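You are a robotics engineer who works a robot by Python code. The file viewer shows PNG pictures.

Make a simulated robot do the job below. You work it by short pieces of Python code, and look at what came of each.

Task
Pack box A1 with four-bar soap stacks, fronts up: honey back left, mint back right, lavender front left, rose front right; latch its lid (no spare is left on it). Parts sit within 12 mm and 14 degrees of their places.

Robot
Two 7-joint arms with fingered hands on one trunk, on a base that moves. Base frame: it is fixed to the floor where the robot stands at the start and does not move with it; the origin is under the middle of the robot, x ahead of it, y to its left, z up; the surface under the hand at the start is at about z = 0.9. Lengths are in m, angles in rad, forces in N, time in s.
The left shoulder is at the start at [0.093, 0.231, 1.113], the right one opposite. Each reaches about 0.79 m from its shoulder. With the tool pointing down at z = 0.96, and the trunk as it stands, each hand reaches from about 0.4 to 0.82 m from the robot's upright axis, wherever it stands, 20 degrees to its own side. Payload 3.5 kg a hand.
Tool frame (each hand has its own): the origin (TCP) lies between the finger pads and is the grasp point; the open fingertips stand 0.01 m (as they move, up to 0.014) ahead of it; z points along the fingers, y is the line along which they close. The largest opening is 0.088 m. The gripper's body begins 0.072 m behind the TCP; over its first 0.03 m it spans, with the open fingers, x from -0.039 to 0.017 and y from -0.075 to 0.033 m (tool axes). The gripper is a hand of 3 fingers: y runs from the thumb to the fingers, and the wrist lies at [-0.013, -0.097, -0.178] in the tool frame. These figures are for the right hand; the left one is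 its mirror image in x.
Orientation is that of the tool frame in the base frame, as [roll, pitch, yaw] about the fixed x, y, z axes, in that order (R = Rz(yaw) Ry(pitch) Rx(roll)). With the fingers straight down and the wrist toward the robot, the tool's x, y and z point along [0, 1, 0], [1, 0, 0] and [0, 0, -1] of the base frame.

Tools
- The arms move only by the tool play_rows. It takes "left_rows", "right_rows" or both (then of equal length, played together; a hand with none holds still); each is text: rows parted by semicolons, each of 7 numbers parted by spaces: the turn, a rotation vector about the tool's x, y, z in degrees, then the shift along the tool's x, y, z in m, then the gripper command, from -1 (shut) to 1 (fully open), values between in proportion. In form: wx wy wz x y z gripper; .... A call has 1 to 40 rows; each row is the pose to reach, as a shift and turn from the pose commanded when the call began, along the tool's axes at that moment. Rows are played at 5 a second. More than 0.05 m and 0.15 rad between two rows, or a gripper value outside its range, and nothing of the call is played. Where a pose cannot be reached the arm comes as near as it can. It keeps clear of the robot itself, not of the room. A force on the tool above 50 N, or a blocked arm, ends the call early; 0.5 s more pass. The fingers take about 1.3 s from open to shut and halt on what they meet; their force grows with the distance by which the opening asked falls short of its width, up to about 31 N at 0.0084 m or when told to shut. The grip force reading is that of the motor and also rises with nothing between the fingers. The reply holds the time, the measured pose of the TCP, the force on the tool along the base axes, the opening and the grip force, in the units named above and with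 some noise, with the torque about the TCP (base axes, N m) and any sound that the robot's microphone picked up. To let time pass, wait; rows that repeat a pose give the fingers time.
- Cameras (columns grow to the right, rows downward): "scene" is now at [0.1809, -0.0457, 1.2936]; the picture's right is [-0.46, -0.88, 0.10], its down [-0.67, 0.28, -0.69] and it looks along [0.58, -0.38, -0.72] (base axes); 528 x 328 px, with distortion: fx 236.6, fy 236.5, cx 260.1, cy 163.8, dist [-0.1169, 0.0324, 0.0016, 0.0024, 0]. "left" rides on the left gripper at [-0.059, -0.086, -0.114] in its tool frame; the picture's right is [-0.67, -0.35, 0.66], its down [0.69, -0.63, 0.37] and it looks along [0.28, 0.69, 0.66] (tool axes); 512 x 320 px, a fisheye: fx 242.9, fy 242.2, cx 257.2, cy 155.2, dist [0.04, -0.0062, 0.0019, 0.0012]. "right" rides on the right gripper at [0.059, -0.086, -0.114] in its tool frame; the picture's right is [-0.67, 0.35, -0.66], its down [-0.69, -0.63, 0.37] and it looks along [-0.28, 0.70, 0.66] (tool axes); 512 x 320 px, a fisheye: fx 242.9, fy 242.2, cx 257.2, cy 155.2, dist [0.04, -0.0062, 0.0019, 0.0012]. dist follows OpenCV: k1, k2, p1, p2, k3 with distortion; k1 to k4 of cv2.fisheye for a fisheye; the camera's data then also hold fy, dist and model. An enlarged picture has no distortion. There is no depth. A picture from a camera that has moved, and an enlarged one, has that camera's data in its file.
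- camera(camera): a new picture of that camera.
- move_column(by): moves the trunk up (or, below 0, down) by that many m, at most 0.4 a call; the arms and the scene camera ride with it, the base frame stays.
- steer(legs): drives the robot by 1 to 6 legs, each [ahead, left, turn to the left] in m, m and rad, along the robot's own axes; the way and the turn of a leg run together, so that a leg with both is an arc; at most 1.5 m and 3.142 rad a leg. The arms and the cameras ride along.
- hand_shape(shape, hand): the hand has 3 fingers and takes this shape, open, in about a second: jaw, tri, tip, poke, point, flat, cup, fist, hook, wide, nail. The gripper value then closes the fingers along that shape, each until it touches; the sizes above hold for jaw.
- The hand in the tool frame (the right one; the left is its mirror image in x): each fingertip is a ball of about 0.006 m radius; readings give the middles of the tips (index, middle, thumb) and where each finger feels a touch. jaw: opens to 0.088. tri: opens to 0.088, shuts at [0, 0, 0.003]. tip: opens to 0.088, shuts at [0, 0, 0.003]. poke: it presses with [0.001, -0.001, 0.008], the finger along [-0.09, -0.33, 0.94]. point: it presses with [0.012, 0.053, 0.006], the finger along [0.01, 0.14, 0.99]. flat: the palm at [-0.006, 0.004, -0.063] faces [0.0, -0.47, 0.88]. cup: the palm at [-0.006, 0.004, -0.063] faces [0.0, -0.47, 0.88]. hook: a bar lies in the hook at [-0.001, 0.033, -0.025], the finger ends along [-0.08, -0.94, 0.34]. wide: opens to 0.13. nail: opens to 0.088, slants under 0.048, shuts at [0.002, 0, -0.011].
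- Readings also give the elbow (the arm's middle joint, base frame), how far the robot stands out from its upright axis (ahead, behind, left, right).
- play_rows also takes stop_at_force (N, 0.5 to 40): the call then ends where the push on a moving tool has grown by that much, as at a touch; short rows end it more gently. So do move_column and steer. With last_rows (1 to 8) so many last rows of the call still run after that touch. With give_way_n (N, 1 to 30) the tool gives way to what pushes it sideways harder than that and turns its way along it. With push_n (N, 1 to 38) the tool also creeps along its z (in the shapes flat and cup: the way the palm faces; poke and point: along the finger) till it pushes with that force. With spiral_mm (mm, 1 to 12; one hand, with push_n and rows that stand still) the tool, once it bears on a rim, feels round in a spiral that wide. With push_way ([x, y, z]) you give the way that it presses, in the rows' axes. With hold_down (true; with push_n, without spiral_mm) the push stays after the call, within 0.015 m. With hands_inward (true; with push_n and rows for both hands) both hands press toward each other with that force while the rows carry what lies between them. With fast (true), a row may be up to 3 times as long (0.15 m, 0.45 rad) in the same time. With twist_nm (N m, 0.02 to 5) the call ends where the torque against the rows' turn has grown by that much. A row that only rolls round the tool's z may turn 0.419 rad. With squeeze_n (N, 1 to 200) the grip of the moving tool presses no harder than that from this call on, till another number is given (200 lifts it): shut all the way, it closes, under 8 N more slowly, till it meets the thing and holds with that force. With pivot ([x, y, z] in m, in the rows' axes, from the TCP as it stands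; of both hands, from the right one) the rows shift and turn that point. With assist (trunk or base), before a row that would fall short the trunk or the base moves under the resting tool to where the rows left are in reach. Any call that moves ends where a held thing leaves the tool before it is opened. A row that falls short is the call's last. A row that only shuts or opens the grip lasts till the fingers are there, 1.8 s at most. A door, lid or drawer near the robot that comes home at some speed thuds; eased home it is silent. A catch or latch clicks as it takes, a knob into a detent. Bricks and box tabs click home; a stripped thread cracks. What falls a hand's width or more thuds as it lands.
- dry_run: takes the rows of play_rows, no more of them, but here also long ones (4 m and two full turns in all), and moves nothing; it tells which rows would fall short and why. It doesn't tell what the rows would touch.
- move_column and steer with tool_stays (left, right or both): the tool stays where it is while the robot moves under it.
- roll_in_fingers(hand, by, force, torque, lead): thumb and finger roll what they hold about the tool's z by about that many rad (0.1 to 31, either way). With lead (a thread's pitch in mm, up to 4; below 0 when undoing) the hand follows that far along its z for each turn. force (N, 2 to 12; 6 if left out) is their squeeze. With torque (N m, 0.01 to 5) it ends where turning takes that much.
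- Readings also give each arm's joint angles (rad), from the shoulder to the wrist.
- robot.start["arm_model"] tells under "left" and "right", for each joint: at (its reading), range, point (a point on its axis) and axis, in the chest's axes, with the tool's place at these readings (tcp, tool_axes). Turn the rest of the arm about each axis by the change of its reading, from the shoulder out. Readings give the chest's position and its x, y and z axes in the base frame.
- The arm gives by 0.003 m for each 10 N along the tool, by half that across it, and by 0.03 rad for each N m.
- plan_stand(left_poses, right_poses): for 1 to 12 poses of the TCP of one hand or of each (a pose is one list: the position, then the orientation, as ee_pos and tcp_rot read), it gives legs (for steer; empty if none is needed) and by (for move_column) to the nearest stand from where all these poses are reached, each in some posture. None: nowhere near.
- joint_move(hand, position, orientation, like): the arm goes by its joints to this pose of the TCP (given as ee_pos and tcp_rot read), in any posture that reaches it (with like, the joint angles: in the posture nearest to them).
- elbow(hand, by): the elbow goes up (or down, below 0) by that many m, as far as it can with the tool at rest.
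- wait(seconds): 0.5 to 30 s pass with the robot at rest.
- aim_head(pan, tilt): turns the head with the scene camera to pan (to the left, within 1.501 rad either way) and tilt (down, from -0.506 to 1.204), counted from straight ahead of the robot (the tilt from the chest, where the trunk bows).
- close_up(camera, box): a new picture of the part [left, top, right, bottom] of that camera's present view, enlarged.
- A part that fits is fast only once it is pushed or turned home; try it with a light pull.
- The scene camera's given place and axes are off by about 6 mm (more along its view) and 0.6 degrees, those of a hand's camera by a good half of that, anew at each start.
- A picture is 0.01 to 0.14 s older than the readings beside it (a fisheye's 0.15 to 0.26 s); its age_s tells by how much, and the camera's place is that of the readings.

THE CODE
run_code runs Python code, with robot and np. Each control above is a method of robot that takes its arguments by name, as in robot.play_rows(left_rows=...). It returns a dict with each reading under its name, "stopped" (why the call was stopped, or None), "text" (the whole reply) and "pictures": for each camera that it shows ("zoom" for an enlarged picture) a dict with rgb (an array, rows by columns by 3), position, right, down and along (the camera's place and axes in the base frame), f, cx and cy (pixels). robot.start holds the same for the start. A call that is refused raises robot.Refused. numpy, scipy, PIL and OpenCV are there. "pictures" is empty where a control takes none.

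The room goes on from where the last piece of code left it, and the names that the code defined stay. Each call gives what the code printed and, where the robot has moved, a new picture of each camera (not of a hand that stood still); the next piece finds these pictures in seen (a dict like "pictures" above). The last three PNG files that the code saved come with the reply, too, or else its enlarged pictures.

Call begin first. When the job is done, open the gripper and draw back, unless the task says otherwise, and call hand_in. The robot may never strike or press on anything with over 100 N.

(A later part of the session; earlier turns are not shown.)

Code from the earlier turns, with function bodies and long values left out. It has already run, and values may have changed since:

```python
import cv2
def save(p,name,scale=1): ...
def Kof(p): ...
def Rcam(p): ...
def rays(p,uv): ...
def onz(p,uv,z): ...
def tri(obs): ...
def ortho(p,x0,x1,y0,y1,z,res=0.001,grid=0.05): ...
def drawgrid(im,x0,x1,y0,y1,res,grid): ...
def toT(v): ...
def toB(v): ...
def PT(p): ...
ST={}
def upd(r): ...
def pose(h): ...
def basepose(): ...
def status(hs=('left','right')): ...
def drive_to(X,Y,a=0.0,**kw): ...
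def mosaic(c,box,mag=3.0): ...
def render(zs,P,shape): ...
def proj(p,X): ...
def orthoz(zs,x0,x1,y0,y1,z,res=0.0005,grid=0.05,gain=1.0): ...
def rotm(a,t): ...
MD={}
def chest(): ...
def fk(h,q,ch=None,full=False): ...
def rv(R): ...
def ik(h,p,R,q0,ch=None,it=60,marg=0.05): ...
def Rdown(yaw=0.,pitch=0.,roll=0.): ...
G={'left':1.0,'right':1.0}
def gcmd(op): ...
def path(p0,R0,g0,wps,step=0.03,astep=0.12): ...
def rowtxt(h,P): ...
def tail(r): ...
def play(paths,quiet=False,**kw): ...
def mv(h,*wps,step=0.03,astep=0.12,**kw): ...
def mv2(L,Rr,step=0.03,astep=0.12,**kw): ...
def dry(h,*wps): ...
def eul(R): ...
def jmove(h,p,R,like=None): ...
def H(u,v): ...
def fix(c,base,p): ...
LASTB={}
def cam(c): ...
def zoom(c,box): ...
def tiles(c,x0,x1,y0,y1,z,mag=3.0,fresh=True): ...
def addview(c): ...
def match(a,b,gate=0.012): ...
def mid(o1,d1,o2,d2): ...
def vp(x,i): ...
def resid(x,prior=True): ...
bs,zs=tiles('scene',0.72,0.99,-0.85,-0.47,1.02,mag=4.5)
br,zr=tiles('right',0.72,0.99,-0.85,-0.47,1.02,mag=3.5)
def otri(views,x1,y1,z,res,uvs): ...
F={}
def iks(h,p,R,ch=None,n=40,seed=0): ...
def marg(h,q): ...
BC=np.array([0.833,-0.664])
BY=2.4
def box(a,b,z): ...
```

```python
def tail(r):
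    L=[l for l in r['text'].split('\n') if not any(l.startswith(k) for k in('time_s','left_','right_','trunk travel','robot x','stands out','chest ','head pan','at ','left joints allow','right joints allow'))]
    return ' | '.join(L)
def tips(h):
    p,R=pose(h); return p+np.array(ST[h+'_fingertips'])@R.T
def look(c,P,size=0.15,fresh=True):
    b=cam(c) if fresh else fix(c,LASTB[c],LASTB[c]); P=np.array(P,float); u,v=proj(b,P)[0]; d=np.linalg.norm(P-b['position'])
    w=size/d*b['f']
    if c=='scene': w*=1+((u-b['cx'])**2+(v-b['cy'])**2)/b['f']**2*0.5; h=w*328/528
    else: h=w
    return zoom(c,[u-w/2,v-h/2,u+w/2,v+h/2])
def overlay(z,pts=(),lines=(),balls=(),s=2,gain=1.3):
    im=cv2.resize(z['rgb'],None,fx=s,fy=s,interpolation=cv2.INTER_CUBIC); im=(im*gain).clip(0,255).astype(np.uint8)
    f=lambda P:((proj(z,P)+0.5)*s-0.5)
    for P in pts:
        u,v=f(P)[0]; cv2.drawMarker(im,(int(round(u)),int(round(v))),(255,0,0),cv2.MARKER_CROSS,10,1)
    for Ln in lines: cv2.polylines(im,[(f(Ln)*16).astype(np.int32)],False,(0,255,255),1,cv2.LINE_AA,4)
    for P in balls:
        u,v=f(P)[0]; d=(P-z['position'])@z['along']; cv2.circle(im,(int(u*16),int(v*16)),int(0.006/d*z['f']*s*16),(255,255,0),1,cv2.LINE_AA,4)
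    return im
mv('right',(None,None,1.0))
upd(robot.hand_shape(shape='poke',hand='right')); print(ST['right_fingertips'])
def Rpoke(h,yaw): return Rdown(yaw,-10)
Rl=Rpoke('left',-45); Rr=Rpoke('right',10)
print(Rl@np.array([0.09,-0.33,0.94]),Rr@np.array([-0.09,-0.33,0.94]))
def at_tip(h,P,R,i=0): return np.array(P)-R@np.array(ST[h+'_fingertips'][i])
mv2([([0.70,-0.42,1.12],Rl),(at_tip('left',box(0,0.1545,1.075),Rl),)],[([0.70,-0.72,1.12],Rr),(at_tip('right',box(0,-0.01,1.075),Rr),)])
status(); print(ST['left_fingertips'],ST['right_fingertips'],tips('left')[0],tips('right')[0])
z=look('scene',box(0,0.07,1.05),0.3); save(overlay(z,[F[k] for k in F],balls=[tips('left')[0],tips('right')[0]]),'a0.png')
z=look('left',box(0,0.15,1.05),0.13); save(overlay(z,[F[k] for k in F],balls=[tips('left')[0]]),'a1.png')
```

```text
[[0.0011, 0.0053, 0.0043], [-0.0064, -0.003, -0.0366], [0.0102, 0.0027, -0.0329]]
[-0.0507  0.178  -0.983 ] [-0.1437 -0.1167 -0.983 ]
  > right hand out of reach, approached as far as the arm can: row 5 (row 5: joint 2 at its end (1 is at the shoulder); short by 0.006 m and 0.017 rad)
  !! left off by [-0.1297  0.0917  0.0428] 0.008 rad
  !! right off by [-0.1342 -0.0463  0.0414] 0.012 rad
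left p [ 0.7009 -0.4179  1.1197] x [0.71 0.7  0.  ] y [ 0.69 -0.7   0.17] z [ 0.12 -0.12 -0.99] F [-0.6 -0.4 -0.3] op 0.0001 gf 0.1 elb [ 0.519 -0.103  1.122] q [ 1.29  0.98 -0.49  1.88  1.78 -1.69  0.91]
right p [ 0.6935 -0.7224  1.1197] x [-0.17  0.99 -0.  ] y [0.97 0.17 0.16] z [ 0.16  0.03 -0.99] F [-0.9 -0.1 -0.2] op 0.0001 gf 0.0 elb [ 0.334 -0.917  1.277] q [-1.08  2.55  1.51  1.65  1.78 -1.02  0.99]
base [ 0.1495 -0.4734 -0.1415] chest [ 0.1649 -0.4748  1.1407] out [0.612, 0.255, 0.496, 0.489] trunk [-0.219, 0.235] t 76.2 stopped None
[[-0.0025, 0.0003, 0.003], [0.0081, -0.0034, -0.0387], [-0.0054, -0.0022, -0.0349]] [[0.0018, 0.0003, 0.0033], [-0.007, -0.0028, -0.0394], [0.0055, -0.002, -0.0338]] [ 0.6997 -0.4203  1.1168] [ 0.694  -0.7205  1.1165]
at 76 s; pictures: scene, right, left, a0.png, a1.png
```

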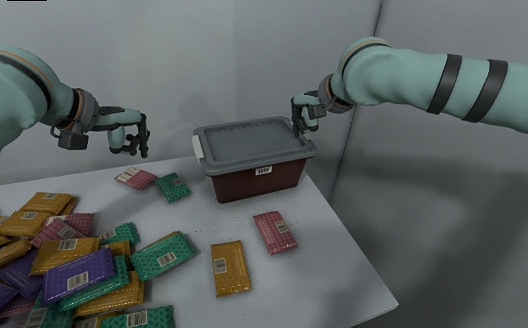

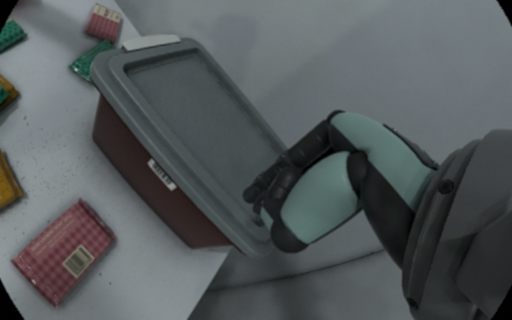

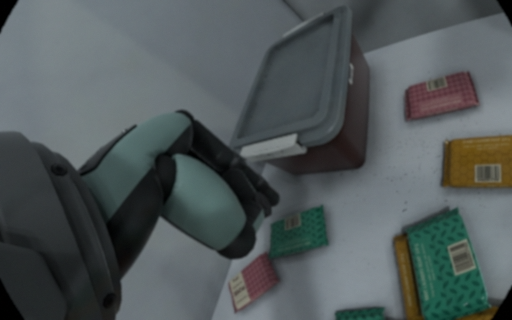

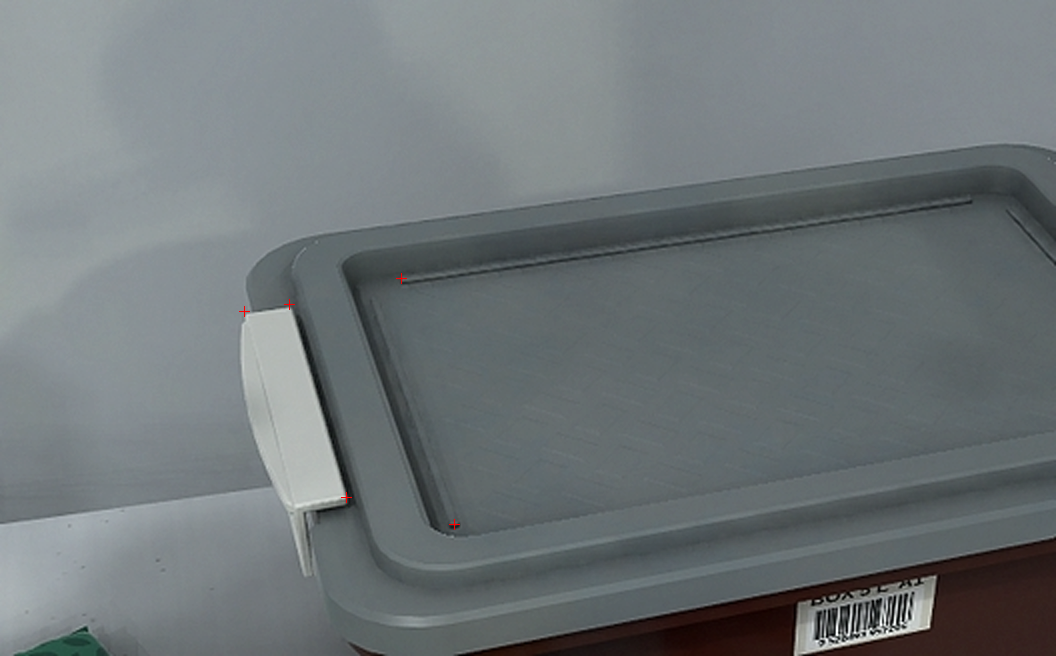

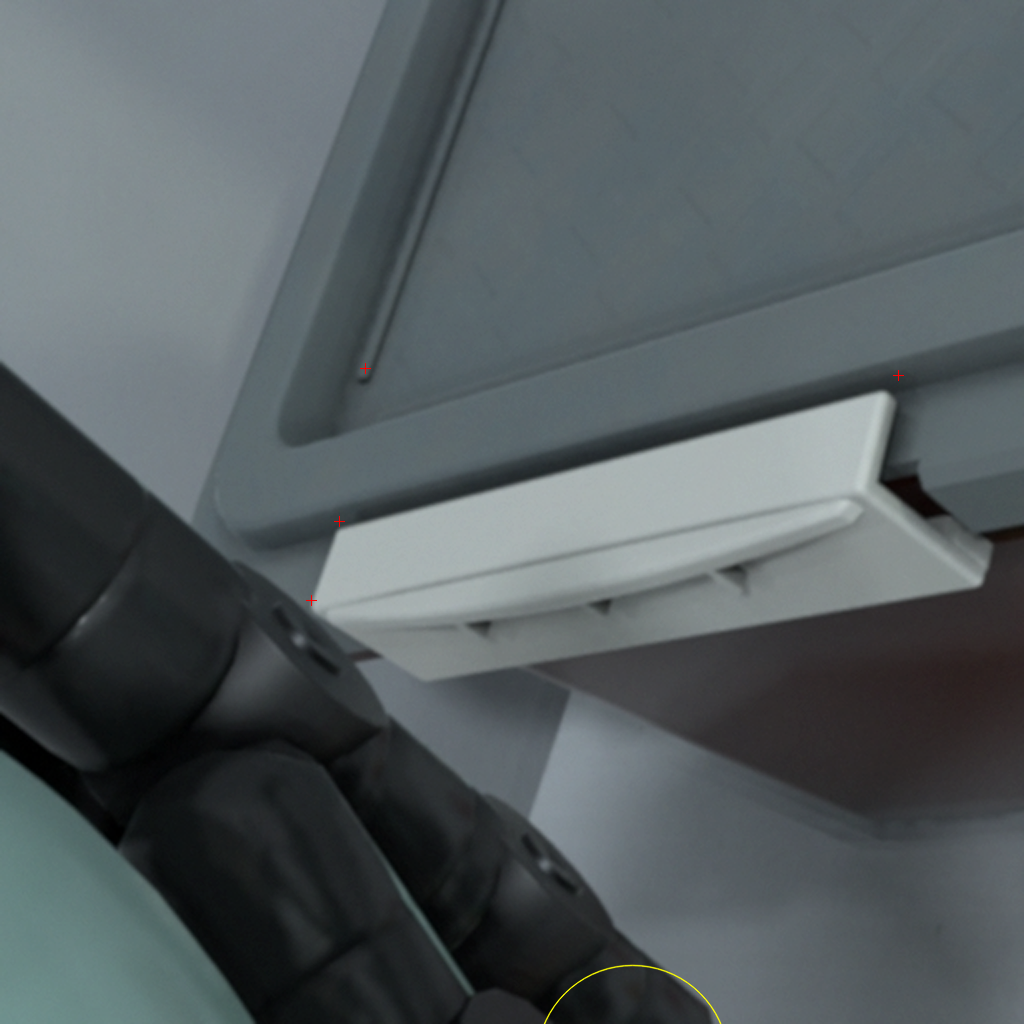

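```python
r=upd(robot.elbow(hand='right',by=-0.15)); print(tail(r)); status(['right'])
mv2([(at_tip('left',box(0,0.1545,1.075),Rl),Rl)],[(at_tip('right',box(0,-0.01,1.075),Rr),Rr)])
status(); print(ST['left_fingertips'],ST['right_fingertips'],tips('left')[0],tips('right')[0])
z=look('scene',box(0,0.07,1.05),0.3); save(overlay(z,[F[k] for k in F],balls=[tips('left')[0],tips('right')[0]]),'a0.png')
z=look('left',box(0,0.15,1.05),0.13); save(overlay(z,[F[k] for k in F],balls=[tips('left')[0]]),'a1.png')
```

```text
right hand out of reach, approached as far as the arm can: row 1
right p [ 0.6956 -0.723   1.1204] x [-0.17  0.99  0.  ] y [0.97 0.17 0.16] z [ 0.16  0.03 -0.99] F [ 0.5 -0.2 -0.1] op 0.0001 gf 0.0 elb [ 0.335 -0.917  1.27 ] q [-1.13  2.55  1.58  1.65  1.77 -1.05  1.  ]
base [ 0.1496 -0.4734 -0.1415] chest [ 0.1657 -0.4742  1.1417] out [0.613, 0.255, 0.496, 0.49] trunk [-0.219, 0.235] t 76.9 stopped None
  > right hand out of reach, approached as far as the arm can: row 1 (row 1: joint 1, 2 at its end (1 is at the shoulder); short by 0.026 m and 0.0 rad)
  !! left off by [-0.1084  0.0766  0.036 ] 0.006 rad
  !! right off by [-0.1382 -0.0454  0.0428] 0.010 rad
left p [ 0.7194 -0.4307  1.1139] x [0.7  0.71 0.  ] y [ 0.7  -0.69  0.17] z [ 0.13 -0.12 -0.98] F [-0.9 -0.  -0.2] op 0.0001 gf 0.1 elb [ 0.525 -0.121  1.119] q [ 1.3   0.92 -0.52  1.81  1.72 -1.67  0.87]
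right p [ 0.6947 -0.7213  1.121 ] x [-0.17  0.99 -0.  ] y [0.97 0.17 0.16] z [ 0.16  0.03 -0.99] F [-0.4  0.1  0.3] op 0.0001 gf 0.0 elb [ 0.334 -0.92   1.271] q [-1.13  2.55  1.58  1.65  1.77 -1.05  1.  ]
base [ 0.1496 -0.4734 -0.1415] chest [ 0.1656 -0.474   1.1417] out [0.612, 0.255, 0.481, 0.49] trunk [-0.219, 0.235] t 77.7 stopped None
[[-0.0025, 0.0003, 0.003], [0.0081, -0.0034, -0.0387], [-0.0054, -0.0022, -0.0349]] [[0.0018, 0.0003, 0.0033], [-0.007, -0.0028, -0.0394], [0.0055, -0.002, -0.0338]] [ 0.7182 -0.433   1.111 ] [ 0.6952 -0.7194  1.1178]
at 78 s; pictures: scene, left, a0.png, a1.png
```

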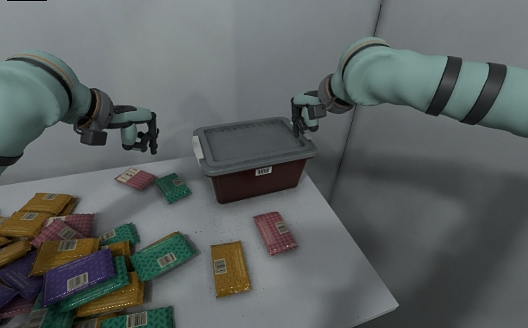

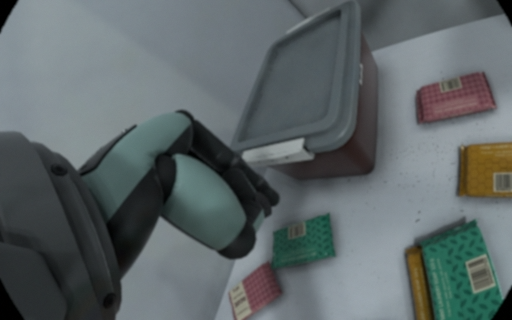

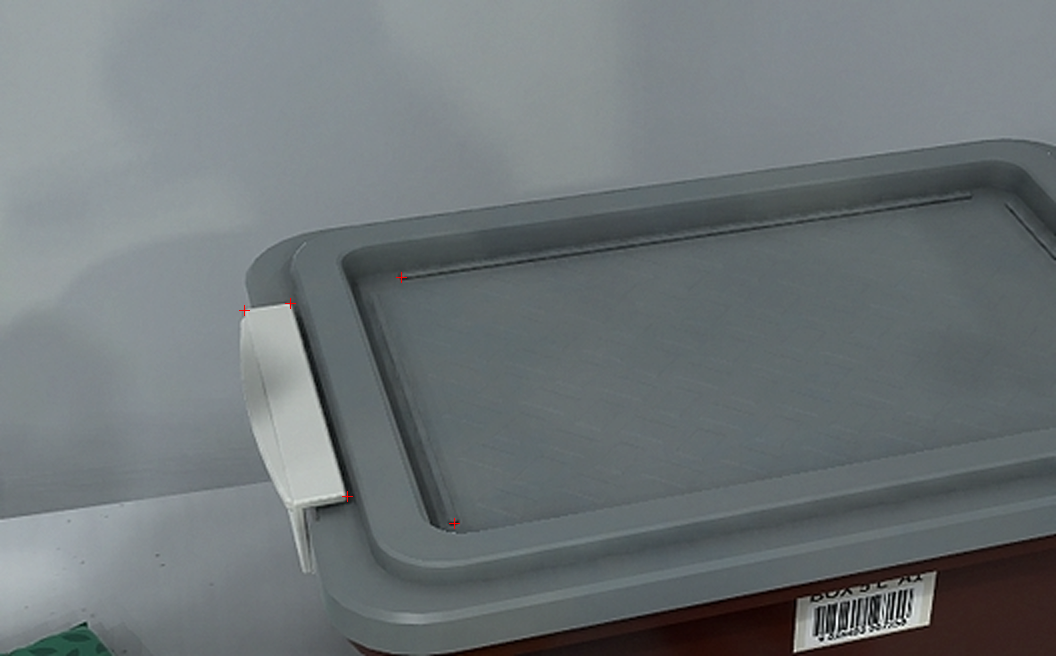

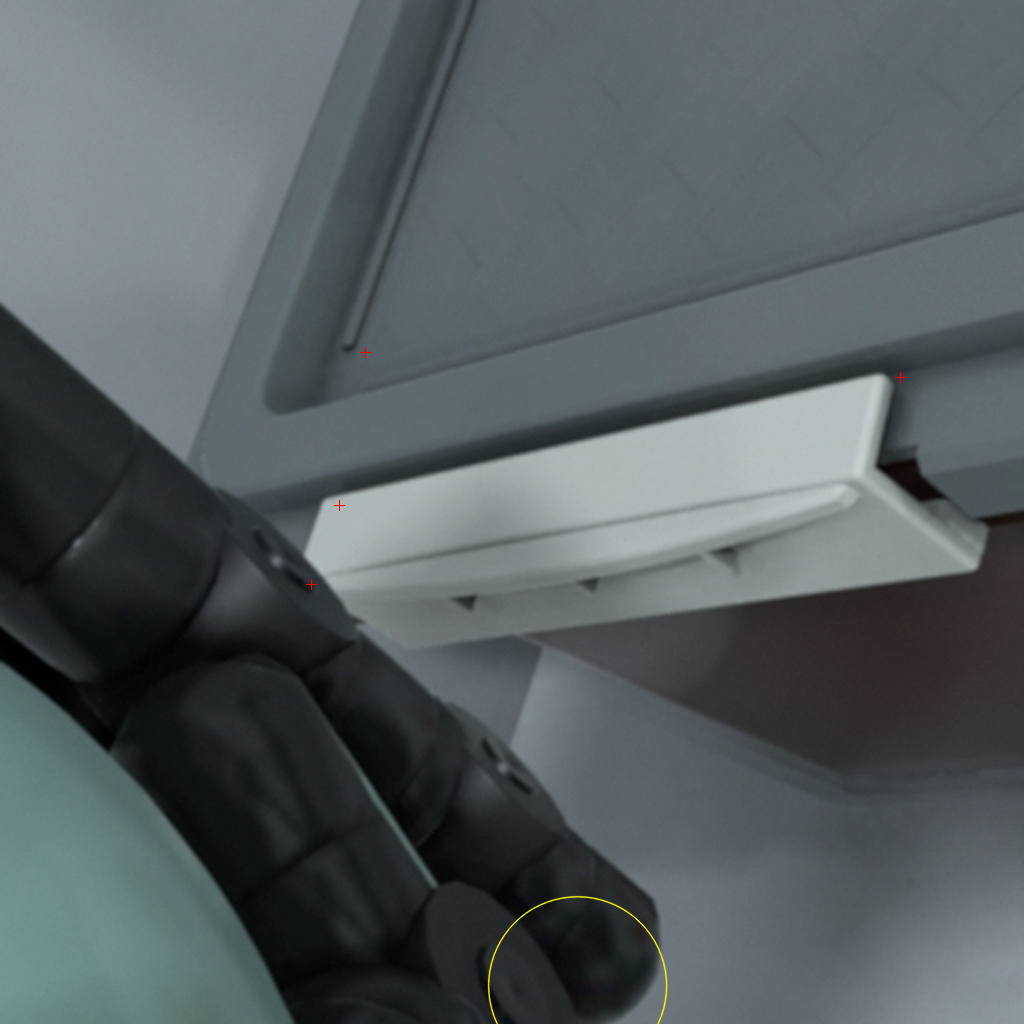

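```python
class Halt(Exception): pass
def chk(h,Pl,r,tol=0.006):
    p,R=pose(h); e=np.linalg.norm(p-Pl[0]); ea=np.linalg.norm(rv(R.T@Pl[1]))
    if r['stopped'] or e>tol or ea>0.04:
        print(f'  !! {h} off by {p-Pl[0]} {ea:.3f} rad; stopped={r["stopped"]}'); return False
    return True
def mv(h,*wps,step=0.03,astep=0.12,soft=False,**kw):
    P=path(*pose(h),G[h],wps,step,astep); r=play({h:P},**kw)
    if not soft and not chk(h,P[-1],r): status([h]); raise Halt('move fell short')
    return r
def mv2(L,Rr,step=0.03,astep=0.12,soft=False,**kw):
    Ps={h:path(*pose(h),G[h],w,step,astep) for h,w in(('left',L),('right',Rr))}; r=play(Ps,**kw)
    if not soft and not all([chk(h,P[-1],r) for h,P in Ps.items()]): status(); raise Halt('move fell short')
    return r
mv('right',([0.60,-0.72,1.18],Rr)); status(['right'])
tgt=np.array([0.62,-0.70,1.17])
q,e=ik('right',tgt,Rr,[1.3,1.3,-0.6,1.7,2.0,-1.6,1.0]); print(q,e,fk('right',q,full=True)[2][3])
q0=np.array(ST['right_joint angles'])
for s in np.linspace(0,1,7):
    p,R,pts,_=fk('right',q0+(q-q0)*s,full=True); print(p.round(2),pts[3].round(2),pts[5].round(2))
```

```text
right p [ 0.5991 -0.7223  1.1826] x [-0.17  0.98  0.  ] y [0.97 0.17 0.18] z [ 0.18  0.03 -0.98] F [-0.2 -0.1  0.1] op 0.0001 gf 0.1 elb [ 0.26  -0.945  1.311] q [-0.76  2.33  1.41  1.95  1.95 -1.15  1.11]
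base [ 0.1496 -0.4734 -0.1415] chest [ 0.1647 -0.4771  1.1426] out [0.596, 0.255, 0.48, 0.526] trunk [-0.219, 0.235] t 78.9 stopped None
[ 1.5506  1.2304 -0.7254  2.0479  1.8452 -1.7318  1.3963] 3.622025392700124e-05 [ 0.3626 -0.9582  1.209 ]
[ 0.6  -0.72  1.18] [ 0.26 -0.95  1.31] [ 0.47 -0.76  1.34]
[ 0.58 -0.82  1.22] [ 0.2  -0.97  1.3 ] [ 0.44 -0.82  1.37]
[ 0.56 -0.89  1.22] [ 0.17 -0.99  1.27] [ 0.41 -0.88  1.36]
[ 0.56 -0.91  1.2 ] [ 0.18 -1.01  1.22] [ 0.41 -0.91  1.34]
[ 0.58 -0.87  1.18] [ 0.22 -1.02  1.18] [ 0.44 -0.9   1.32]
[ 0.61 -0.8   1.17] [ 0.29 -1.    1.17] [ 0.48 -0.83  1.32]
[ 0.62 -0.7   1.17] [ 0.36 -0.96  1.21] [ 0.5  -0.73  1.33]
at 79 s; pictures: scene, right
```

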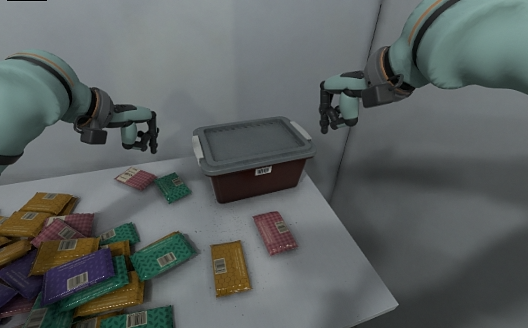

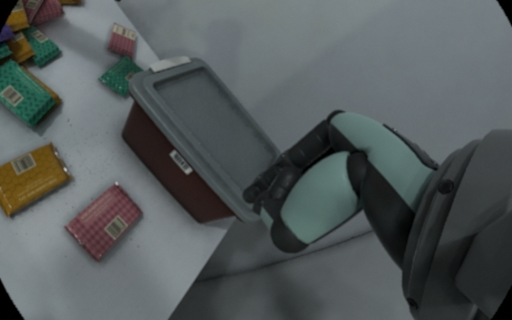

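```python
drive_to(0.15,-0.35,-0.14)
jmove('right',tgt+[0.02,0.12,0],Rr,like=q); status(['right'])
drive_to(0.155,-0.47,-0.14); status()
```

```text
right p [ 0.6397 -0.5803  1.1706] x [-0.17  0.99  0.  ] y [0.97 0.17 0.17] z [ 0.17  0.03 -0.98] F [-0.2  0.3 -0.1] op 0.0001 gf 0.0 elb [ 0.369 -0.828  1.21 ] q [ 1.6   1.23 -0.76  1.98  1.85 -1.71  1.35]
base [ 0.1453 -0.3477 -0.1455] chest [ 0.1673 -0.3509  1.1368] out [0.597, 0.244, 0.48, 0.516] trunk [-0.219, 0.236] t 85.1 stopped None
left p [ 0.7303 -0.427   1.1143] x [0.7  0.72 0.  ] y [ 0.71 -0.69  0.17] z [ 0.13 -0.12 -0.98] F [ 0.1 -0.3 -1.2] op 0.0001 gf 0.0 elb [ 0.538 -0.115  1.116] q [ 1.32  0.92 -0.51  1.81  1.73 -1.68  0.88]
right p [ 0.6502 -0.699   1.1713] x [-0.18  0.98  0.  ] y [0.97 0.17 0.17] z [ 0.17  0.03 -0.99] F [ 0.3 -0.9  0.4] op 0.0001 gf 0.0 elb [ 0.378 -0.951  1.209] q [ 1.6   1.23 -0.76  1.98  1.85 -1.71  1.35]
base [ 0.1531 -0.4701 -0.1375] chest [ 0.1774 -0.4732  1.1361] out [0.597, 0.257, 0.48, 0.516] trunk [-0.214, 0.24] t 86.9 stopped None
at 87 s; pictures: scene, right, left
```

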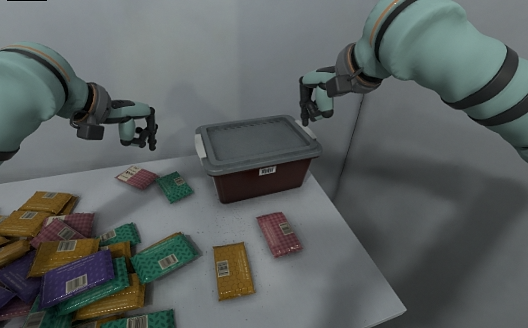

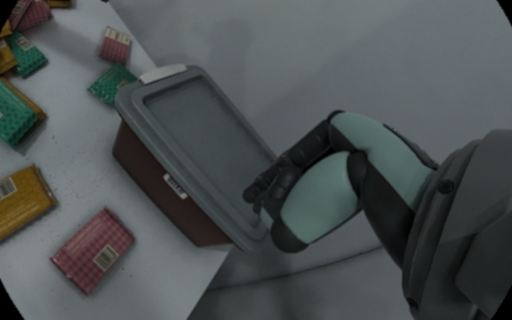

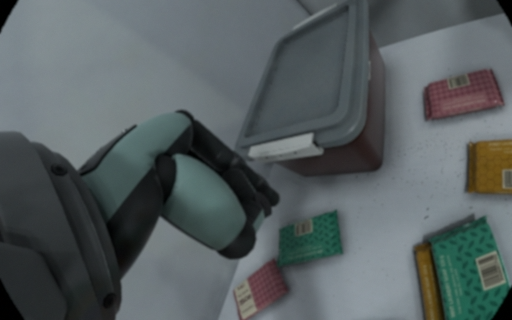

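```python
mv2([(at_tip('left',box(0,0.1545,1.075),Rl),Rl)],[(at_tip('right',box(0,-0.01,1.075),Rr),Rr)])
status(); print(ST['left_fingertips'],ST['right_fingertips'],tips('left')[0],tips('right')[0])
z=look('scene',box(0,0.07,1.05),0.3); save(overlay(z,[F[k] for k in F],balls=[tips('left')[0],tips('right')[0]]),'a0.png')
z=look('left',box(0,0.15,1.05),0.13); save(overlay(z,[F[k] for k in F],balls=[tips('left')[0]]),'a1.png')
```

```text
left p [ 0.8297 -0.5056  1.0787] x [0.71 0.71 0.  ] y [ 0.7  -0.7   0.17] z [ 0.13 -0.12 -0.98] F [-0.3 -0.3  0.1] op 0.0001 gf 0.1 elb [ 0.565 -0.221  1.113] q [ 1.46  0.58 -0.59  1.24  1.5  -1.5   0.55]
right p [ 0.8355 -0.6772  1.0761] x [-0.18  0.98  0.  ] y [0.97 0.17 0.17] z [ 0.17  0.03 -0.99] F [-0.4 -0.3  1.2] op 0.0001 gf 0.0 elb [ 0.473 -0.85   1.145] q [ 1.55  0.73 -0.84  1.23  1.44 -1.39  0.87]
base [ 0.153  -0.4699 -0.1375] chest [ 0.1783 -0.4728  1.1368] out [0.734, 0.257, 0.381, 0.41] trunk [-0.214, 0.24] t 89.4 stopped None
[[-0.0025, 0.0003, 0.003], [0.0081, -0.0034, -0.0387], [-0.0054, -0.0022, -0.0349]] [[0.0018, 0.0003, 0.0033], [-0.007, -0.0028, -0.0394], [0.0055, -0.002, -0.0338]] [ 0.8285 -0.508   1.0758] [ 0.8361 -0.6753  1.0729]
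at 89 s; pictures: scene, right, left, a0.png, a1.png
```

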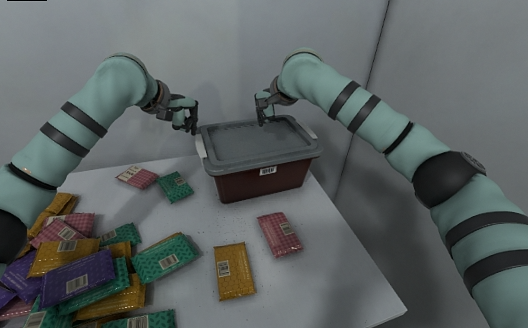

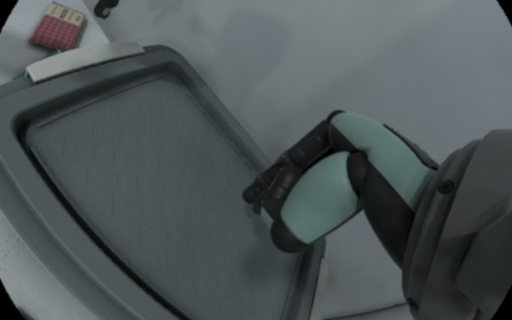

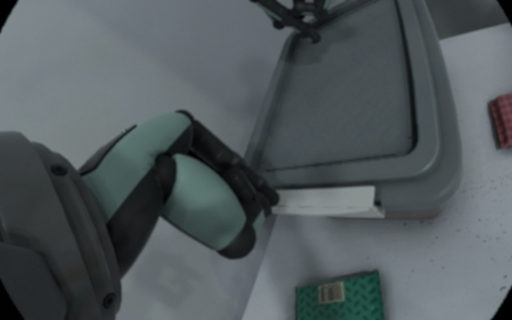

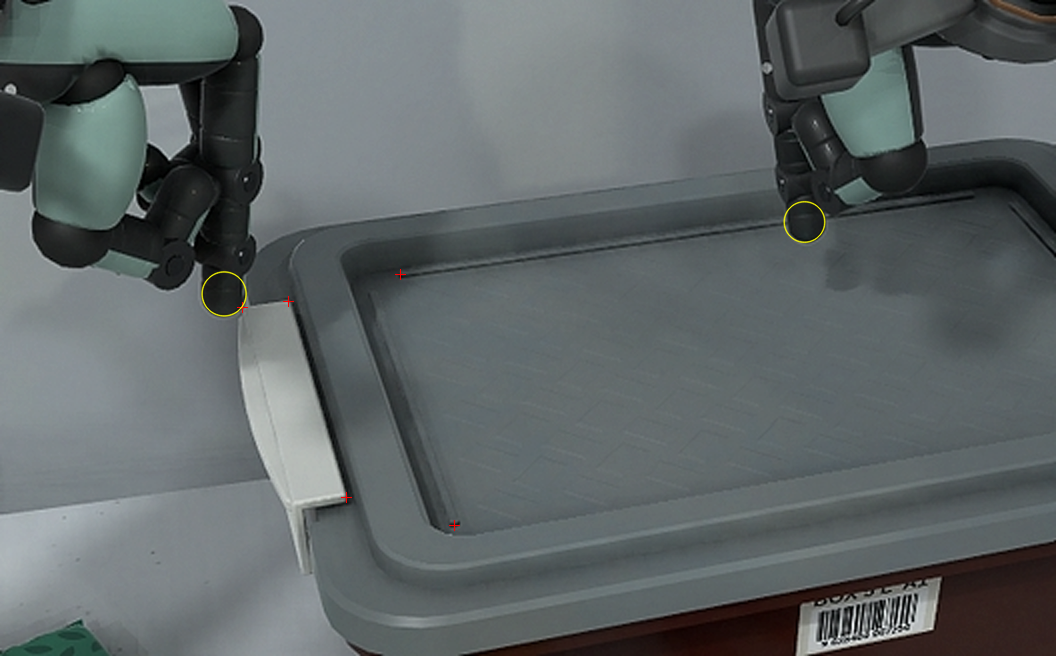

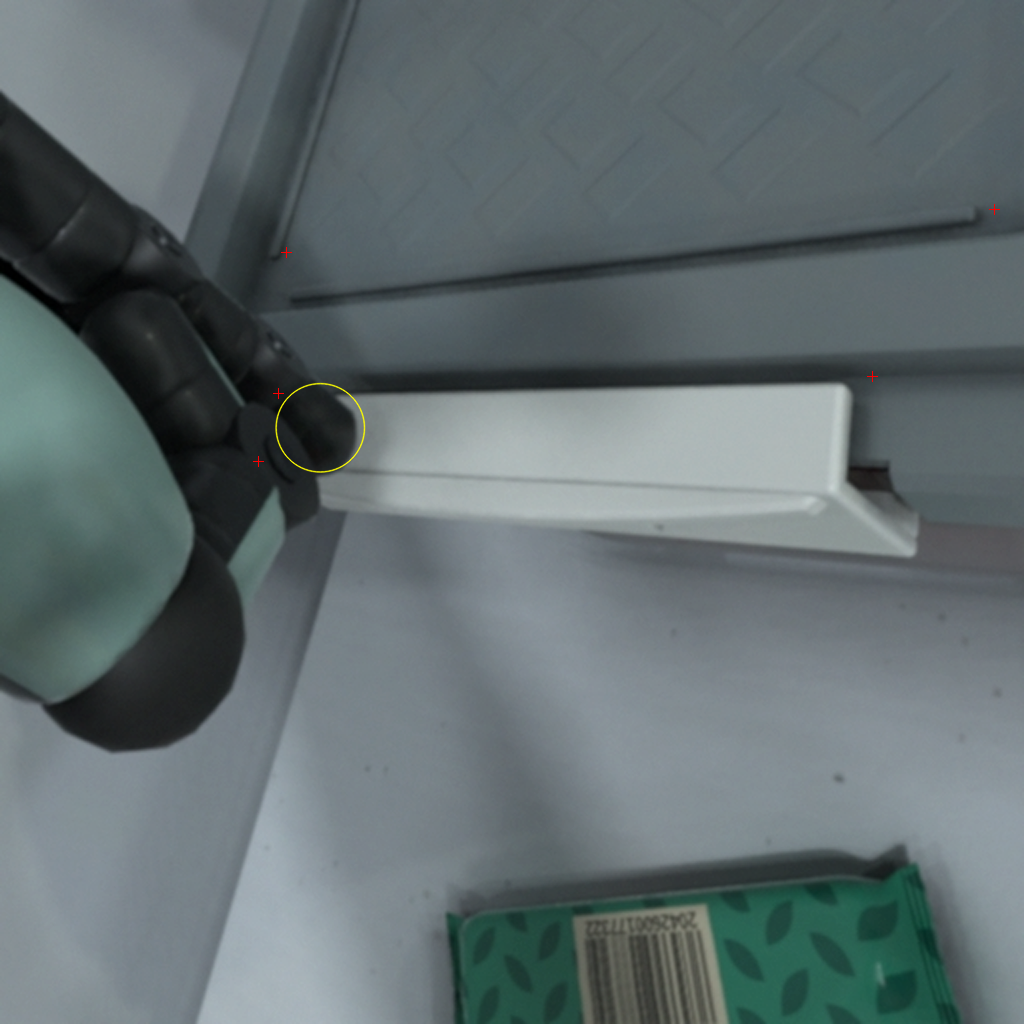

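```python
def still(h,n,g=None):
    p,R=pose(h); return [(p,R,G[h] if g is None else g)]*n
def touch(h,d,f=3,step=0.003,**kw):
    p,R=pose(h); return mv(h,(p+np.array(d,float),),step=step,soft=True,stop_at_force=f,**kw)
def F_(h): return toT(ST[h+'_contact_force'])
mv('right',(at_tip('right',box(0,-0.01,1.050),Rr),))
touch('right',[0,0,-0.022],3); print(tips('right')[0],F_('right'))
r=play({'right':still('right',8)},push_n=14,hold_down=True,push_way=[float(x) for x in pose('right')[1].T@[0,0,-1]]); print(tips('right')[0],F_('right'))
mv('left',(at_tip('left',box(0,0.152,1.056),Rl),))
touch('left',[0,0,-0.016],3,step=0.002); print(tips('left')[0],F_('left'),F_('right'))
z=look('left',box(0,0.15,1.04),0.12); save(overlay(z,[F[k] for k in F],balls=[tips('left')[0]]),'a1.png',0.7)
```

```text
> stopped in row 6 (right hand): the force on the tool changed by as much as was asked; the commanded pose now lies on the row's line, as far along as the tool got
  STOP stopped in row 6 (right hand): the force on the tool changed by as much as was asked; the commanded pose now lies on the row's line, as far along as the tool got
[ 0.8327 -0.6727  1.0385] [ 0.026  -0.1983 -0.1   ]
[ 0.8323 -0.6727  1.0381] [ 1.341  -0.2274 13.5   ]
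  > stopped in row 6 (left hand): the force on the tool changed by as much as was asked; the commanded pose now lies on the row's line, as far along as the tool got
  STOP stopped in row 6 (left hand): the force on the tool changed by as much as was asked; the commanded pose now lies on the row's line, as far along as the tool got
[ 0.8257 -0.5114  1.0484] [-0.8013 -0.8112  0.5   ] [ 1.1607 -1.1588 15.    ]
at 97 s; pictures: scene, right, left, a1.png
```

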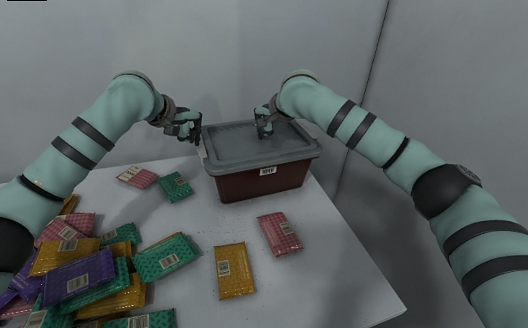

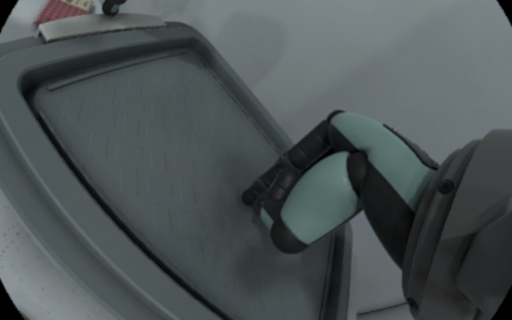

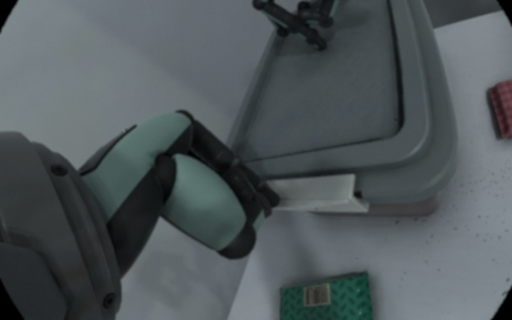

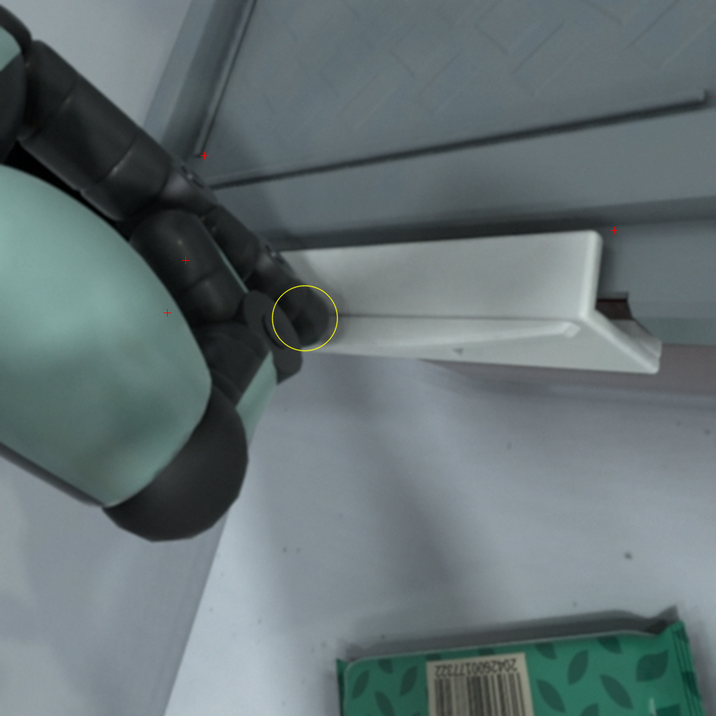

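```python
eL=box(0,1,0)-box(0,0,0); eB=box(1,0,0)-box(0,0,0); UP=np.array([0,0,1.])
def rel(h,*ds,g=None,**kw):
    """rows as plain shifts (table axes) from the commanded pose"""
    p,R=pose(h); return play({h:[(p+np.array(d,float),R,G[h] if g is None else g) for d in ds]},**kw)
for i,d in enumerate([-0.002*UP,-0.001*UP+0.001*eL]+[-0.001*UP+0.002*eL]*5):
    r=rel('left',d,d); print(i,tips('left')[0],F_('left').round(1),F_('right').round(1))
    if r['stopped'] or 'click' in r['text']: break
z=look('left',box(0,0.15,1.04),0.12); save(overlay(z,[F[k] for k in F],balls=[tips('left')[0]]),'a1.png',0.7)
z=look('scene',box(0,0.15,1.04),0.16); save(overlay(z,[F[k] for k in F],balls=[tips('left')[0]]),'a0.png')
```

```text
0 [ 0.8279 -0.5123  1.0493] [0.1 0.2 3.1] [-0.8 -0.1 14.5]
1 [ 0.8265 -0.5114  1.0478] [-1.7 -0.3  5.2] [ 0.3 -0.4 14.4]
2 [ 0.8253 -0.5089  1.048 ] [-1.3 -1.2  5.7] [-0.6 -0.1 14.9]
3 [ 0.8264 -0.5063  1.0447] [-0.3  1.5  3.1] [-0.6 -2.  14.2]
4 [ 0.8297 -0.5048  1.0439] [-0.9  2.3  2.7] [-1.2 -1.4 13.7]
5 [ 0.8269 -0.5044  1.0428] [-0.2  1.5  2.1] [-0.6 -1.6 12.9]
6 [ 0.828  -0.5022  1.041 ] [-1.   1.4  0.2] [-1.   0.1 12.7]
at 102 s; pictures: scene, left, a1.png, a0.png
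```

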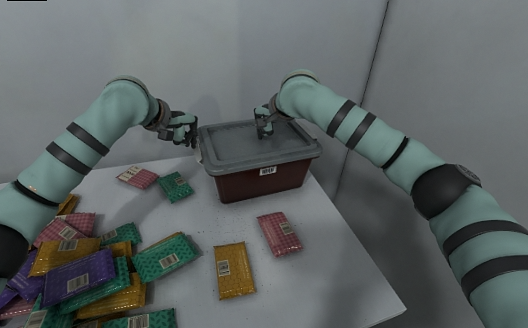

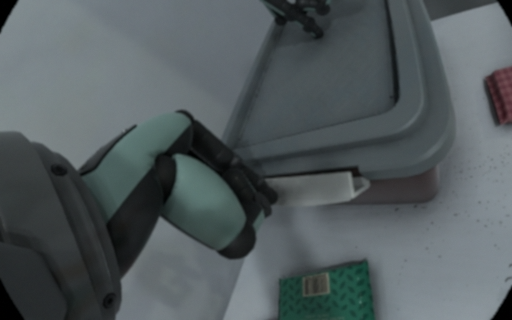

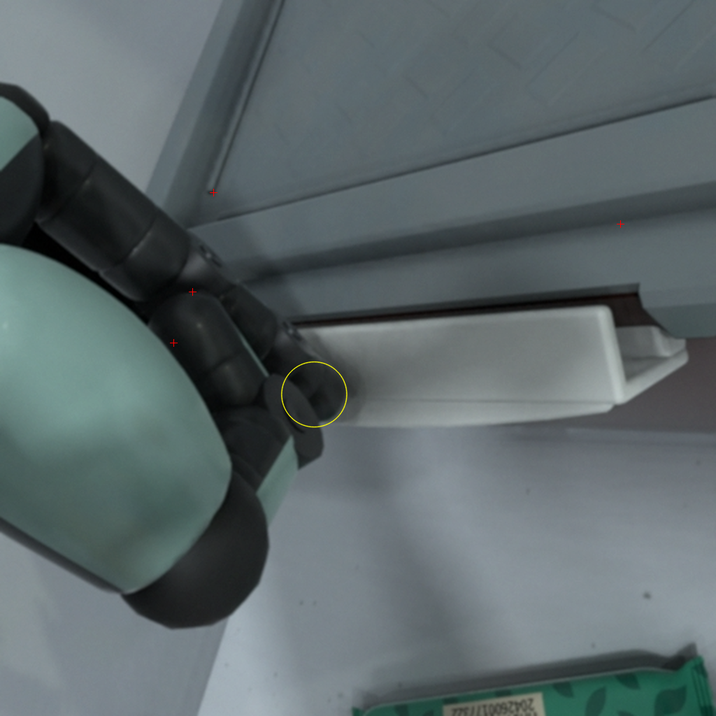

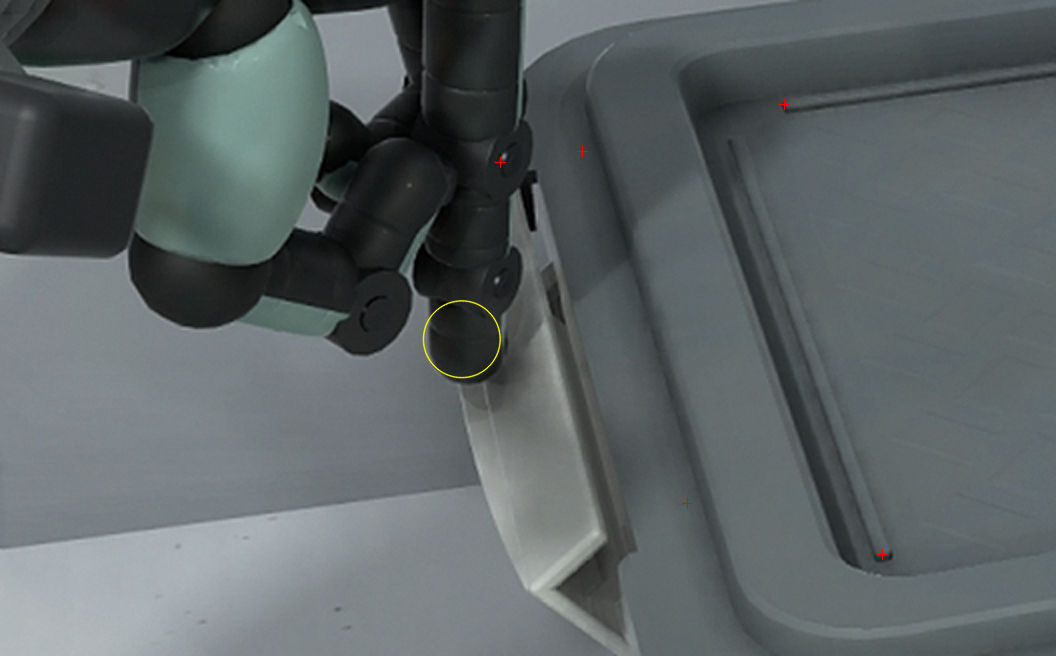

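```python
def tipto(h,*Ps,R=None,**kw):
    R=pose(h)[1] if R is None else R
    return mv(h,*[(at_tip(h,P,R),R) for P in Ps],**kw)
tipto('left',box(0,0.165,1.062),box(0,0.141,1.062),step=0.01)
z=look('scene',box(0,0.15,1.04),0.16); save(overlay(z,balls=[tips('left')[0]]),'a0.png',0.7)
tipto('left',box(0,0.141,1.050),box(0,0.150,1.047),box(0,0.160,1.044),step=0.002,soft=True,stop_at_force=5)
print(tips('left')[0],F_('left'))
tipto('left',box(0,0.158,1.075),step=0.01,soft=True)
z=look('scene',box(0,0.15,1.04),0.16); save(overlay(z,balls=[tips('left')[0]]),'a1.png')
```

```text
[ 0.8257 -0.5055  1.0434] [-0.3706 -0.2504 -0.9   ]
at 110 s; pictures: scene, left, a0.png, a1.png
```

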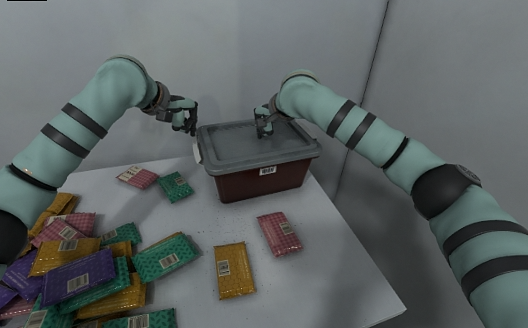

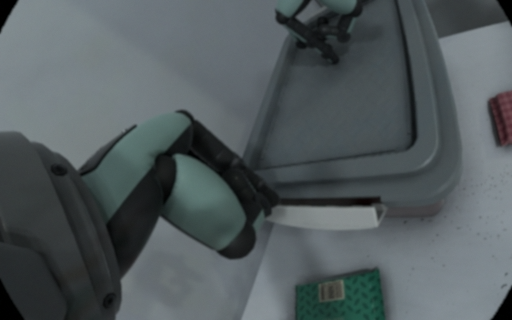

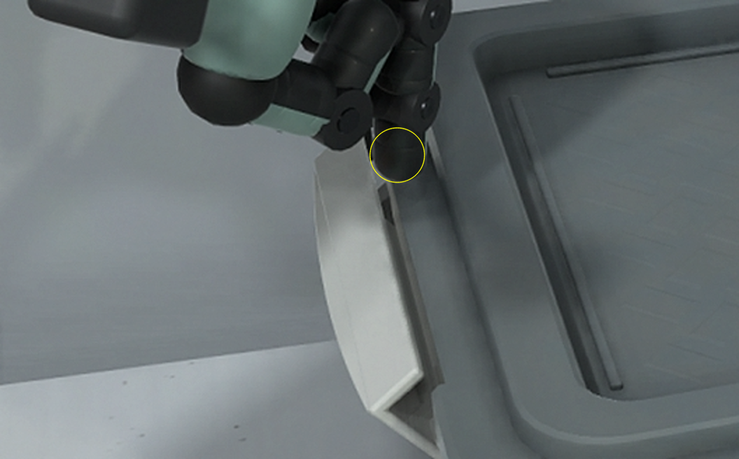

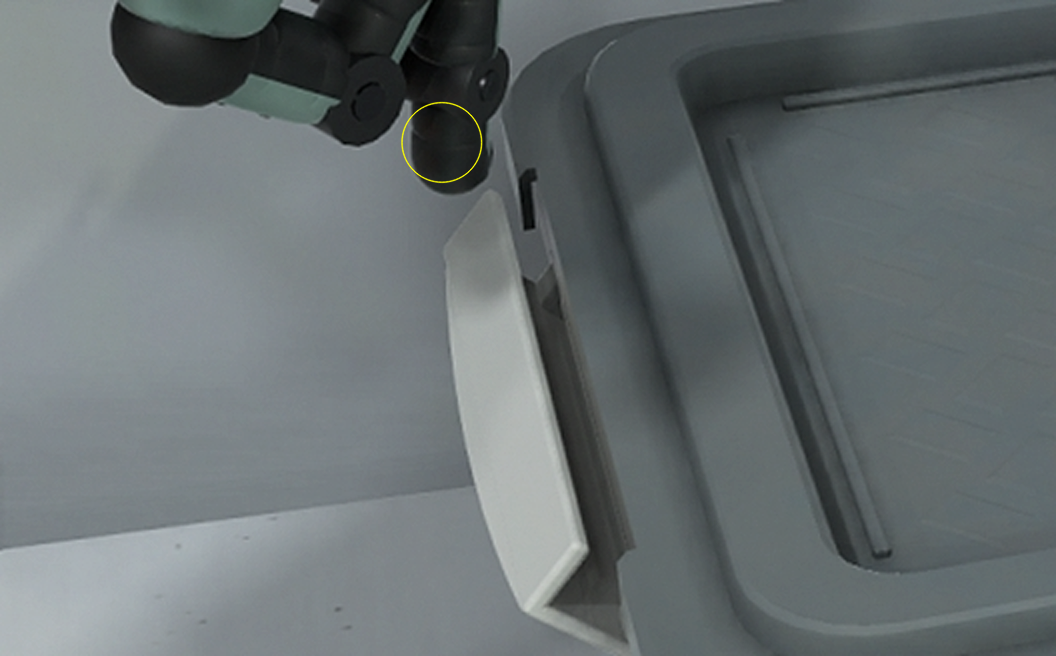

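```python
rel('right',0.004*UP,0.015*UP,0.035*UP)
Rr2=Rpoke('right',25)
mv2([(at_tip('left',box(-0.01,0.05,1.075),Rl),Rl),(at_tip('left',box(-0.01,0.05,1.052),Rl),)],[(at_tip('right',box(0,-0.152,1.075),Rr2),Rr2),(at_tip('right',box(0,-0.152,1.057),Rr2),)])
touch('left',[0,0,-0.022],3,quiet=True); print(tips('left')[0],F_('left'))
r=play({'left':still('left',8)},push_n=14,hold_down=True,push_way=[float(x) for x in pose('left')[1].T@[0,0,-1]]); print(tips('left')[0],F_('left'))
touch('right',[0,0,-0.016],3,step=0.002,quiet=True); print(tips('right')[0],F_('left'),F_('right'))
status()
z=look('scene',box(0,-0.15,1.04),0.16); save(overlay(z,[F[k] for k in F],balls=[tips('right')[0]]),'a0.png')
z=look('right',box(0,-0.15,1.04),0.12); save(overlay(z,[F[k] for k in F],balls=[tips('right')[0]]),'a1.png',0.7)
```

```text
[ 0.8204 -0.615   1.0407] [ 0.1122 -0.0861  1.1   ]
[ 0.8191 -0.6159  1.0402] [ 1.9148 -0.7573 13.8   ]
[ 0.8368 -0.8151  1.0488] [ 2.5407 -1.6837 11.8   ] [-0.7672 -0.3024  0.9   ]
left p [ 0.8192 -0.6133  1.0415] x [0.71 0.71 0.  ] y [ 0.7  -0.7   0.18] z [ 0.13 -0.12 -0.98] F [ 2.5 -1.7 11.8] op 0.0001 gf 0.1 elb [ 0.562 -0.304  1.113] q [ 1.54  0.32 -0.69  1.01  1.31 -1.33  0.57]
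right p [ 0.8354 -0.8182  1.0516] x [-0.42  0.91 -0.  ] y [0.89 0.42 0.18] z [ 0.16  0.07 -0.98] F [-0.8 -0.3  0.9] op 0.0001 gf 0.1 elb [ 0.447 -0.891  1.125] q [ 1.41  0.84 -0.62  0.93  1.77 -1.33  0.05]
base [ 0.153  -0.4699 -0.1375] chest [ 0.1773 -0.4747  1.1356] out [0.755, 0.257, 0.304, 0.449] trunk [-0.214, 0.24] t 118.4 stopped stopped in row 6 (right hand): the force on the tool changed by as much as was asked; the commanded pose now lies on the row's line, as far along as the tool got
at 118 s; pictures: scene, right, left, a0.png, a1.png
```

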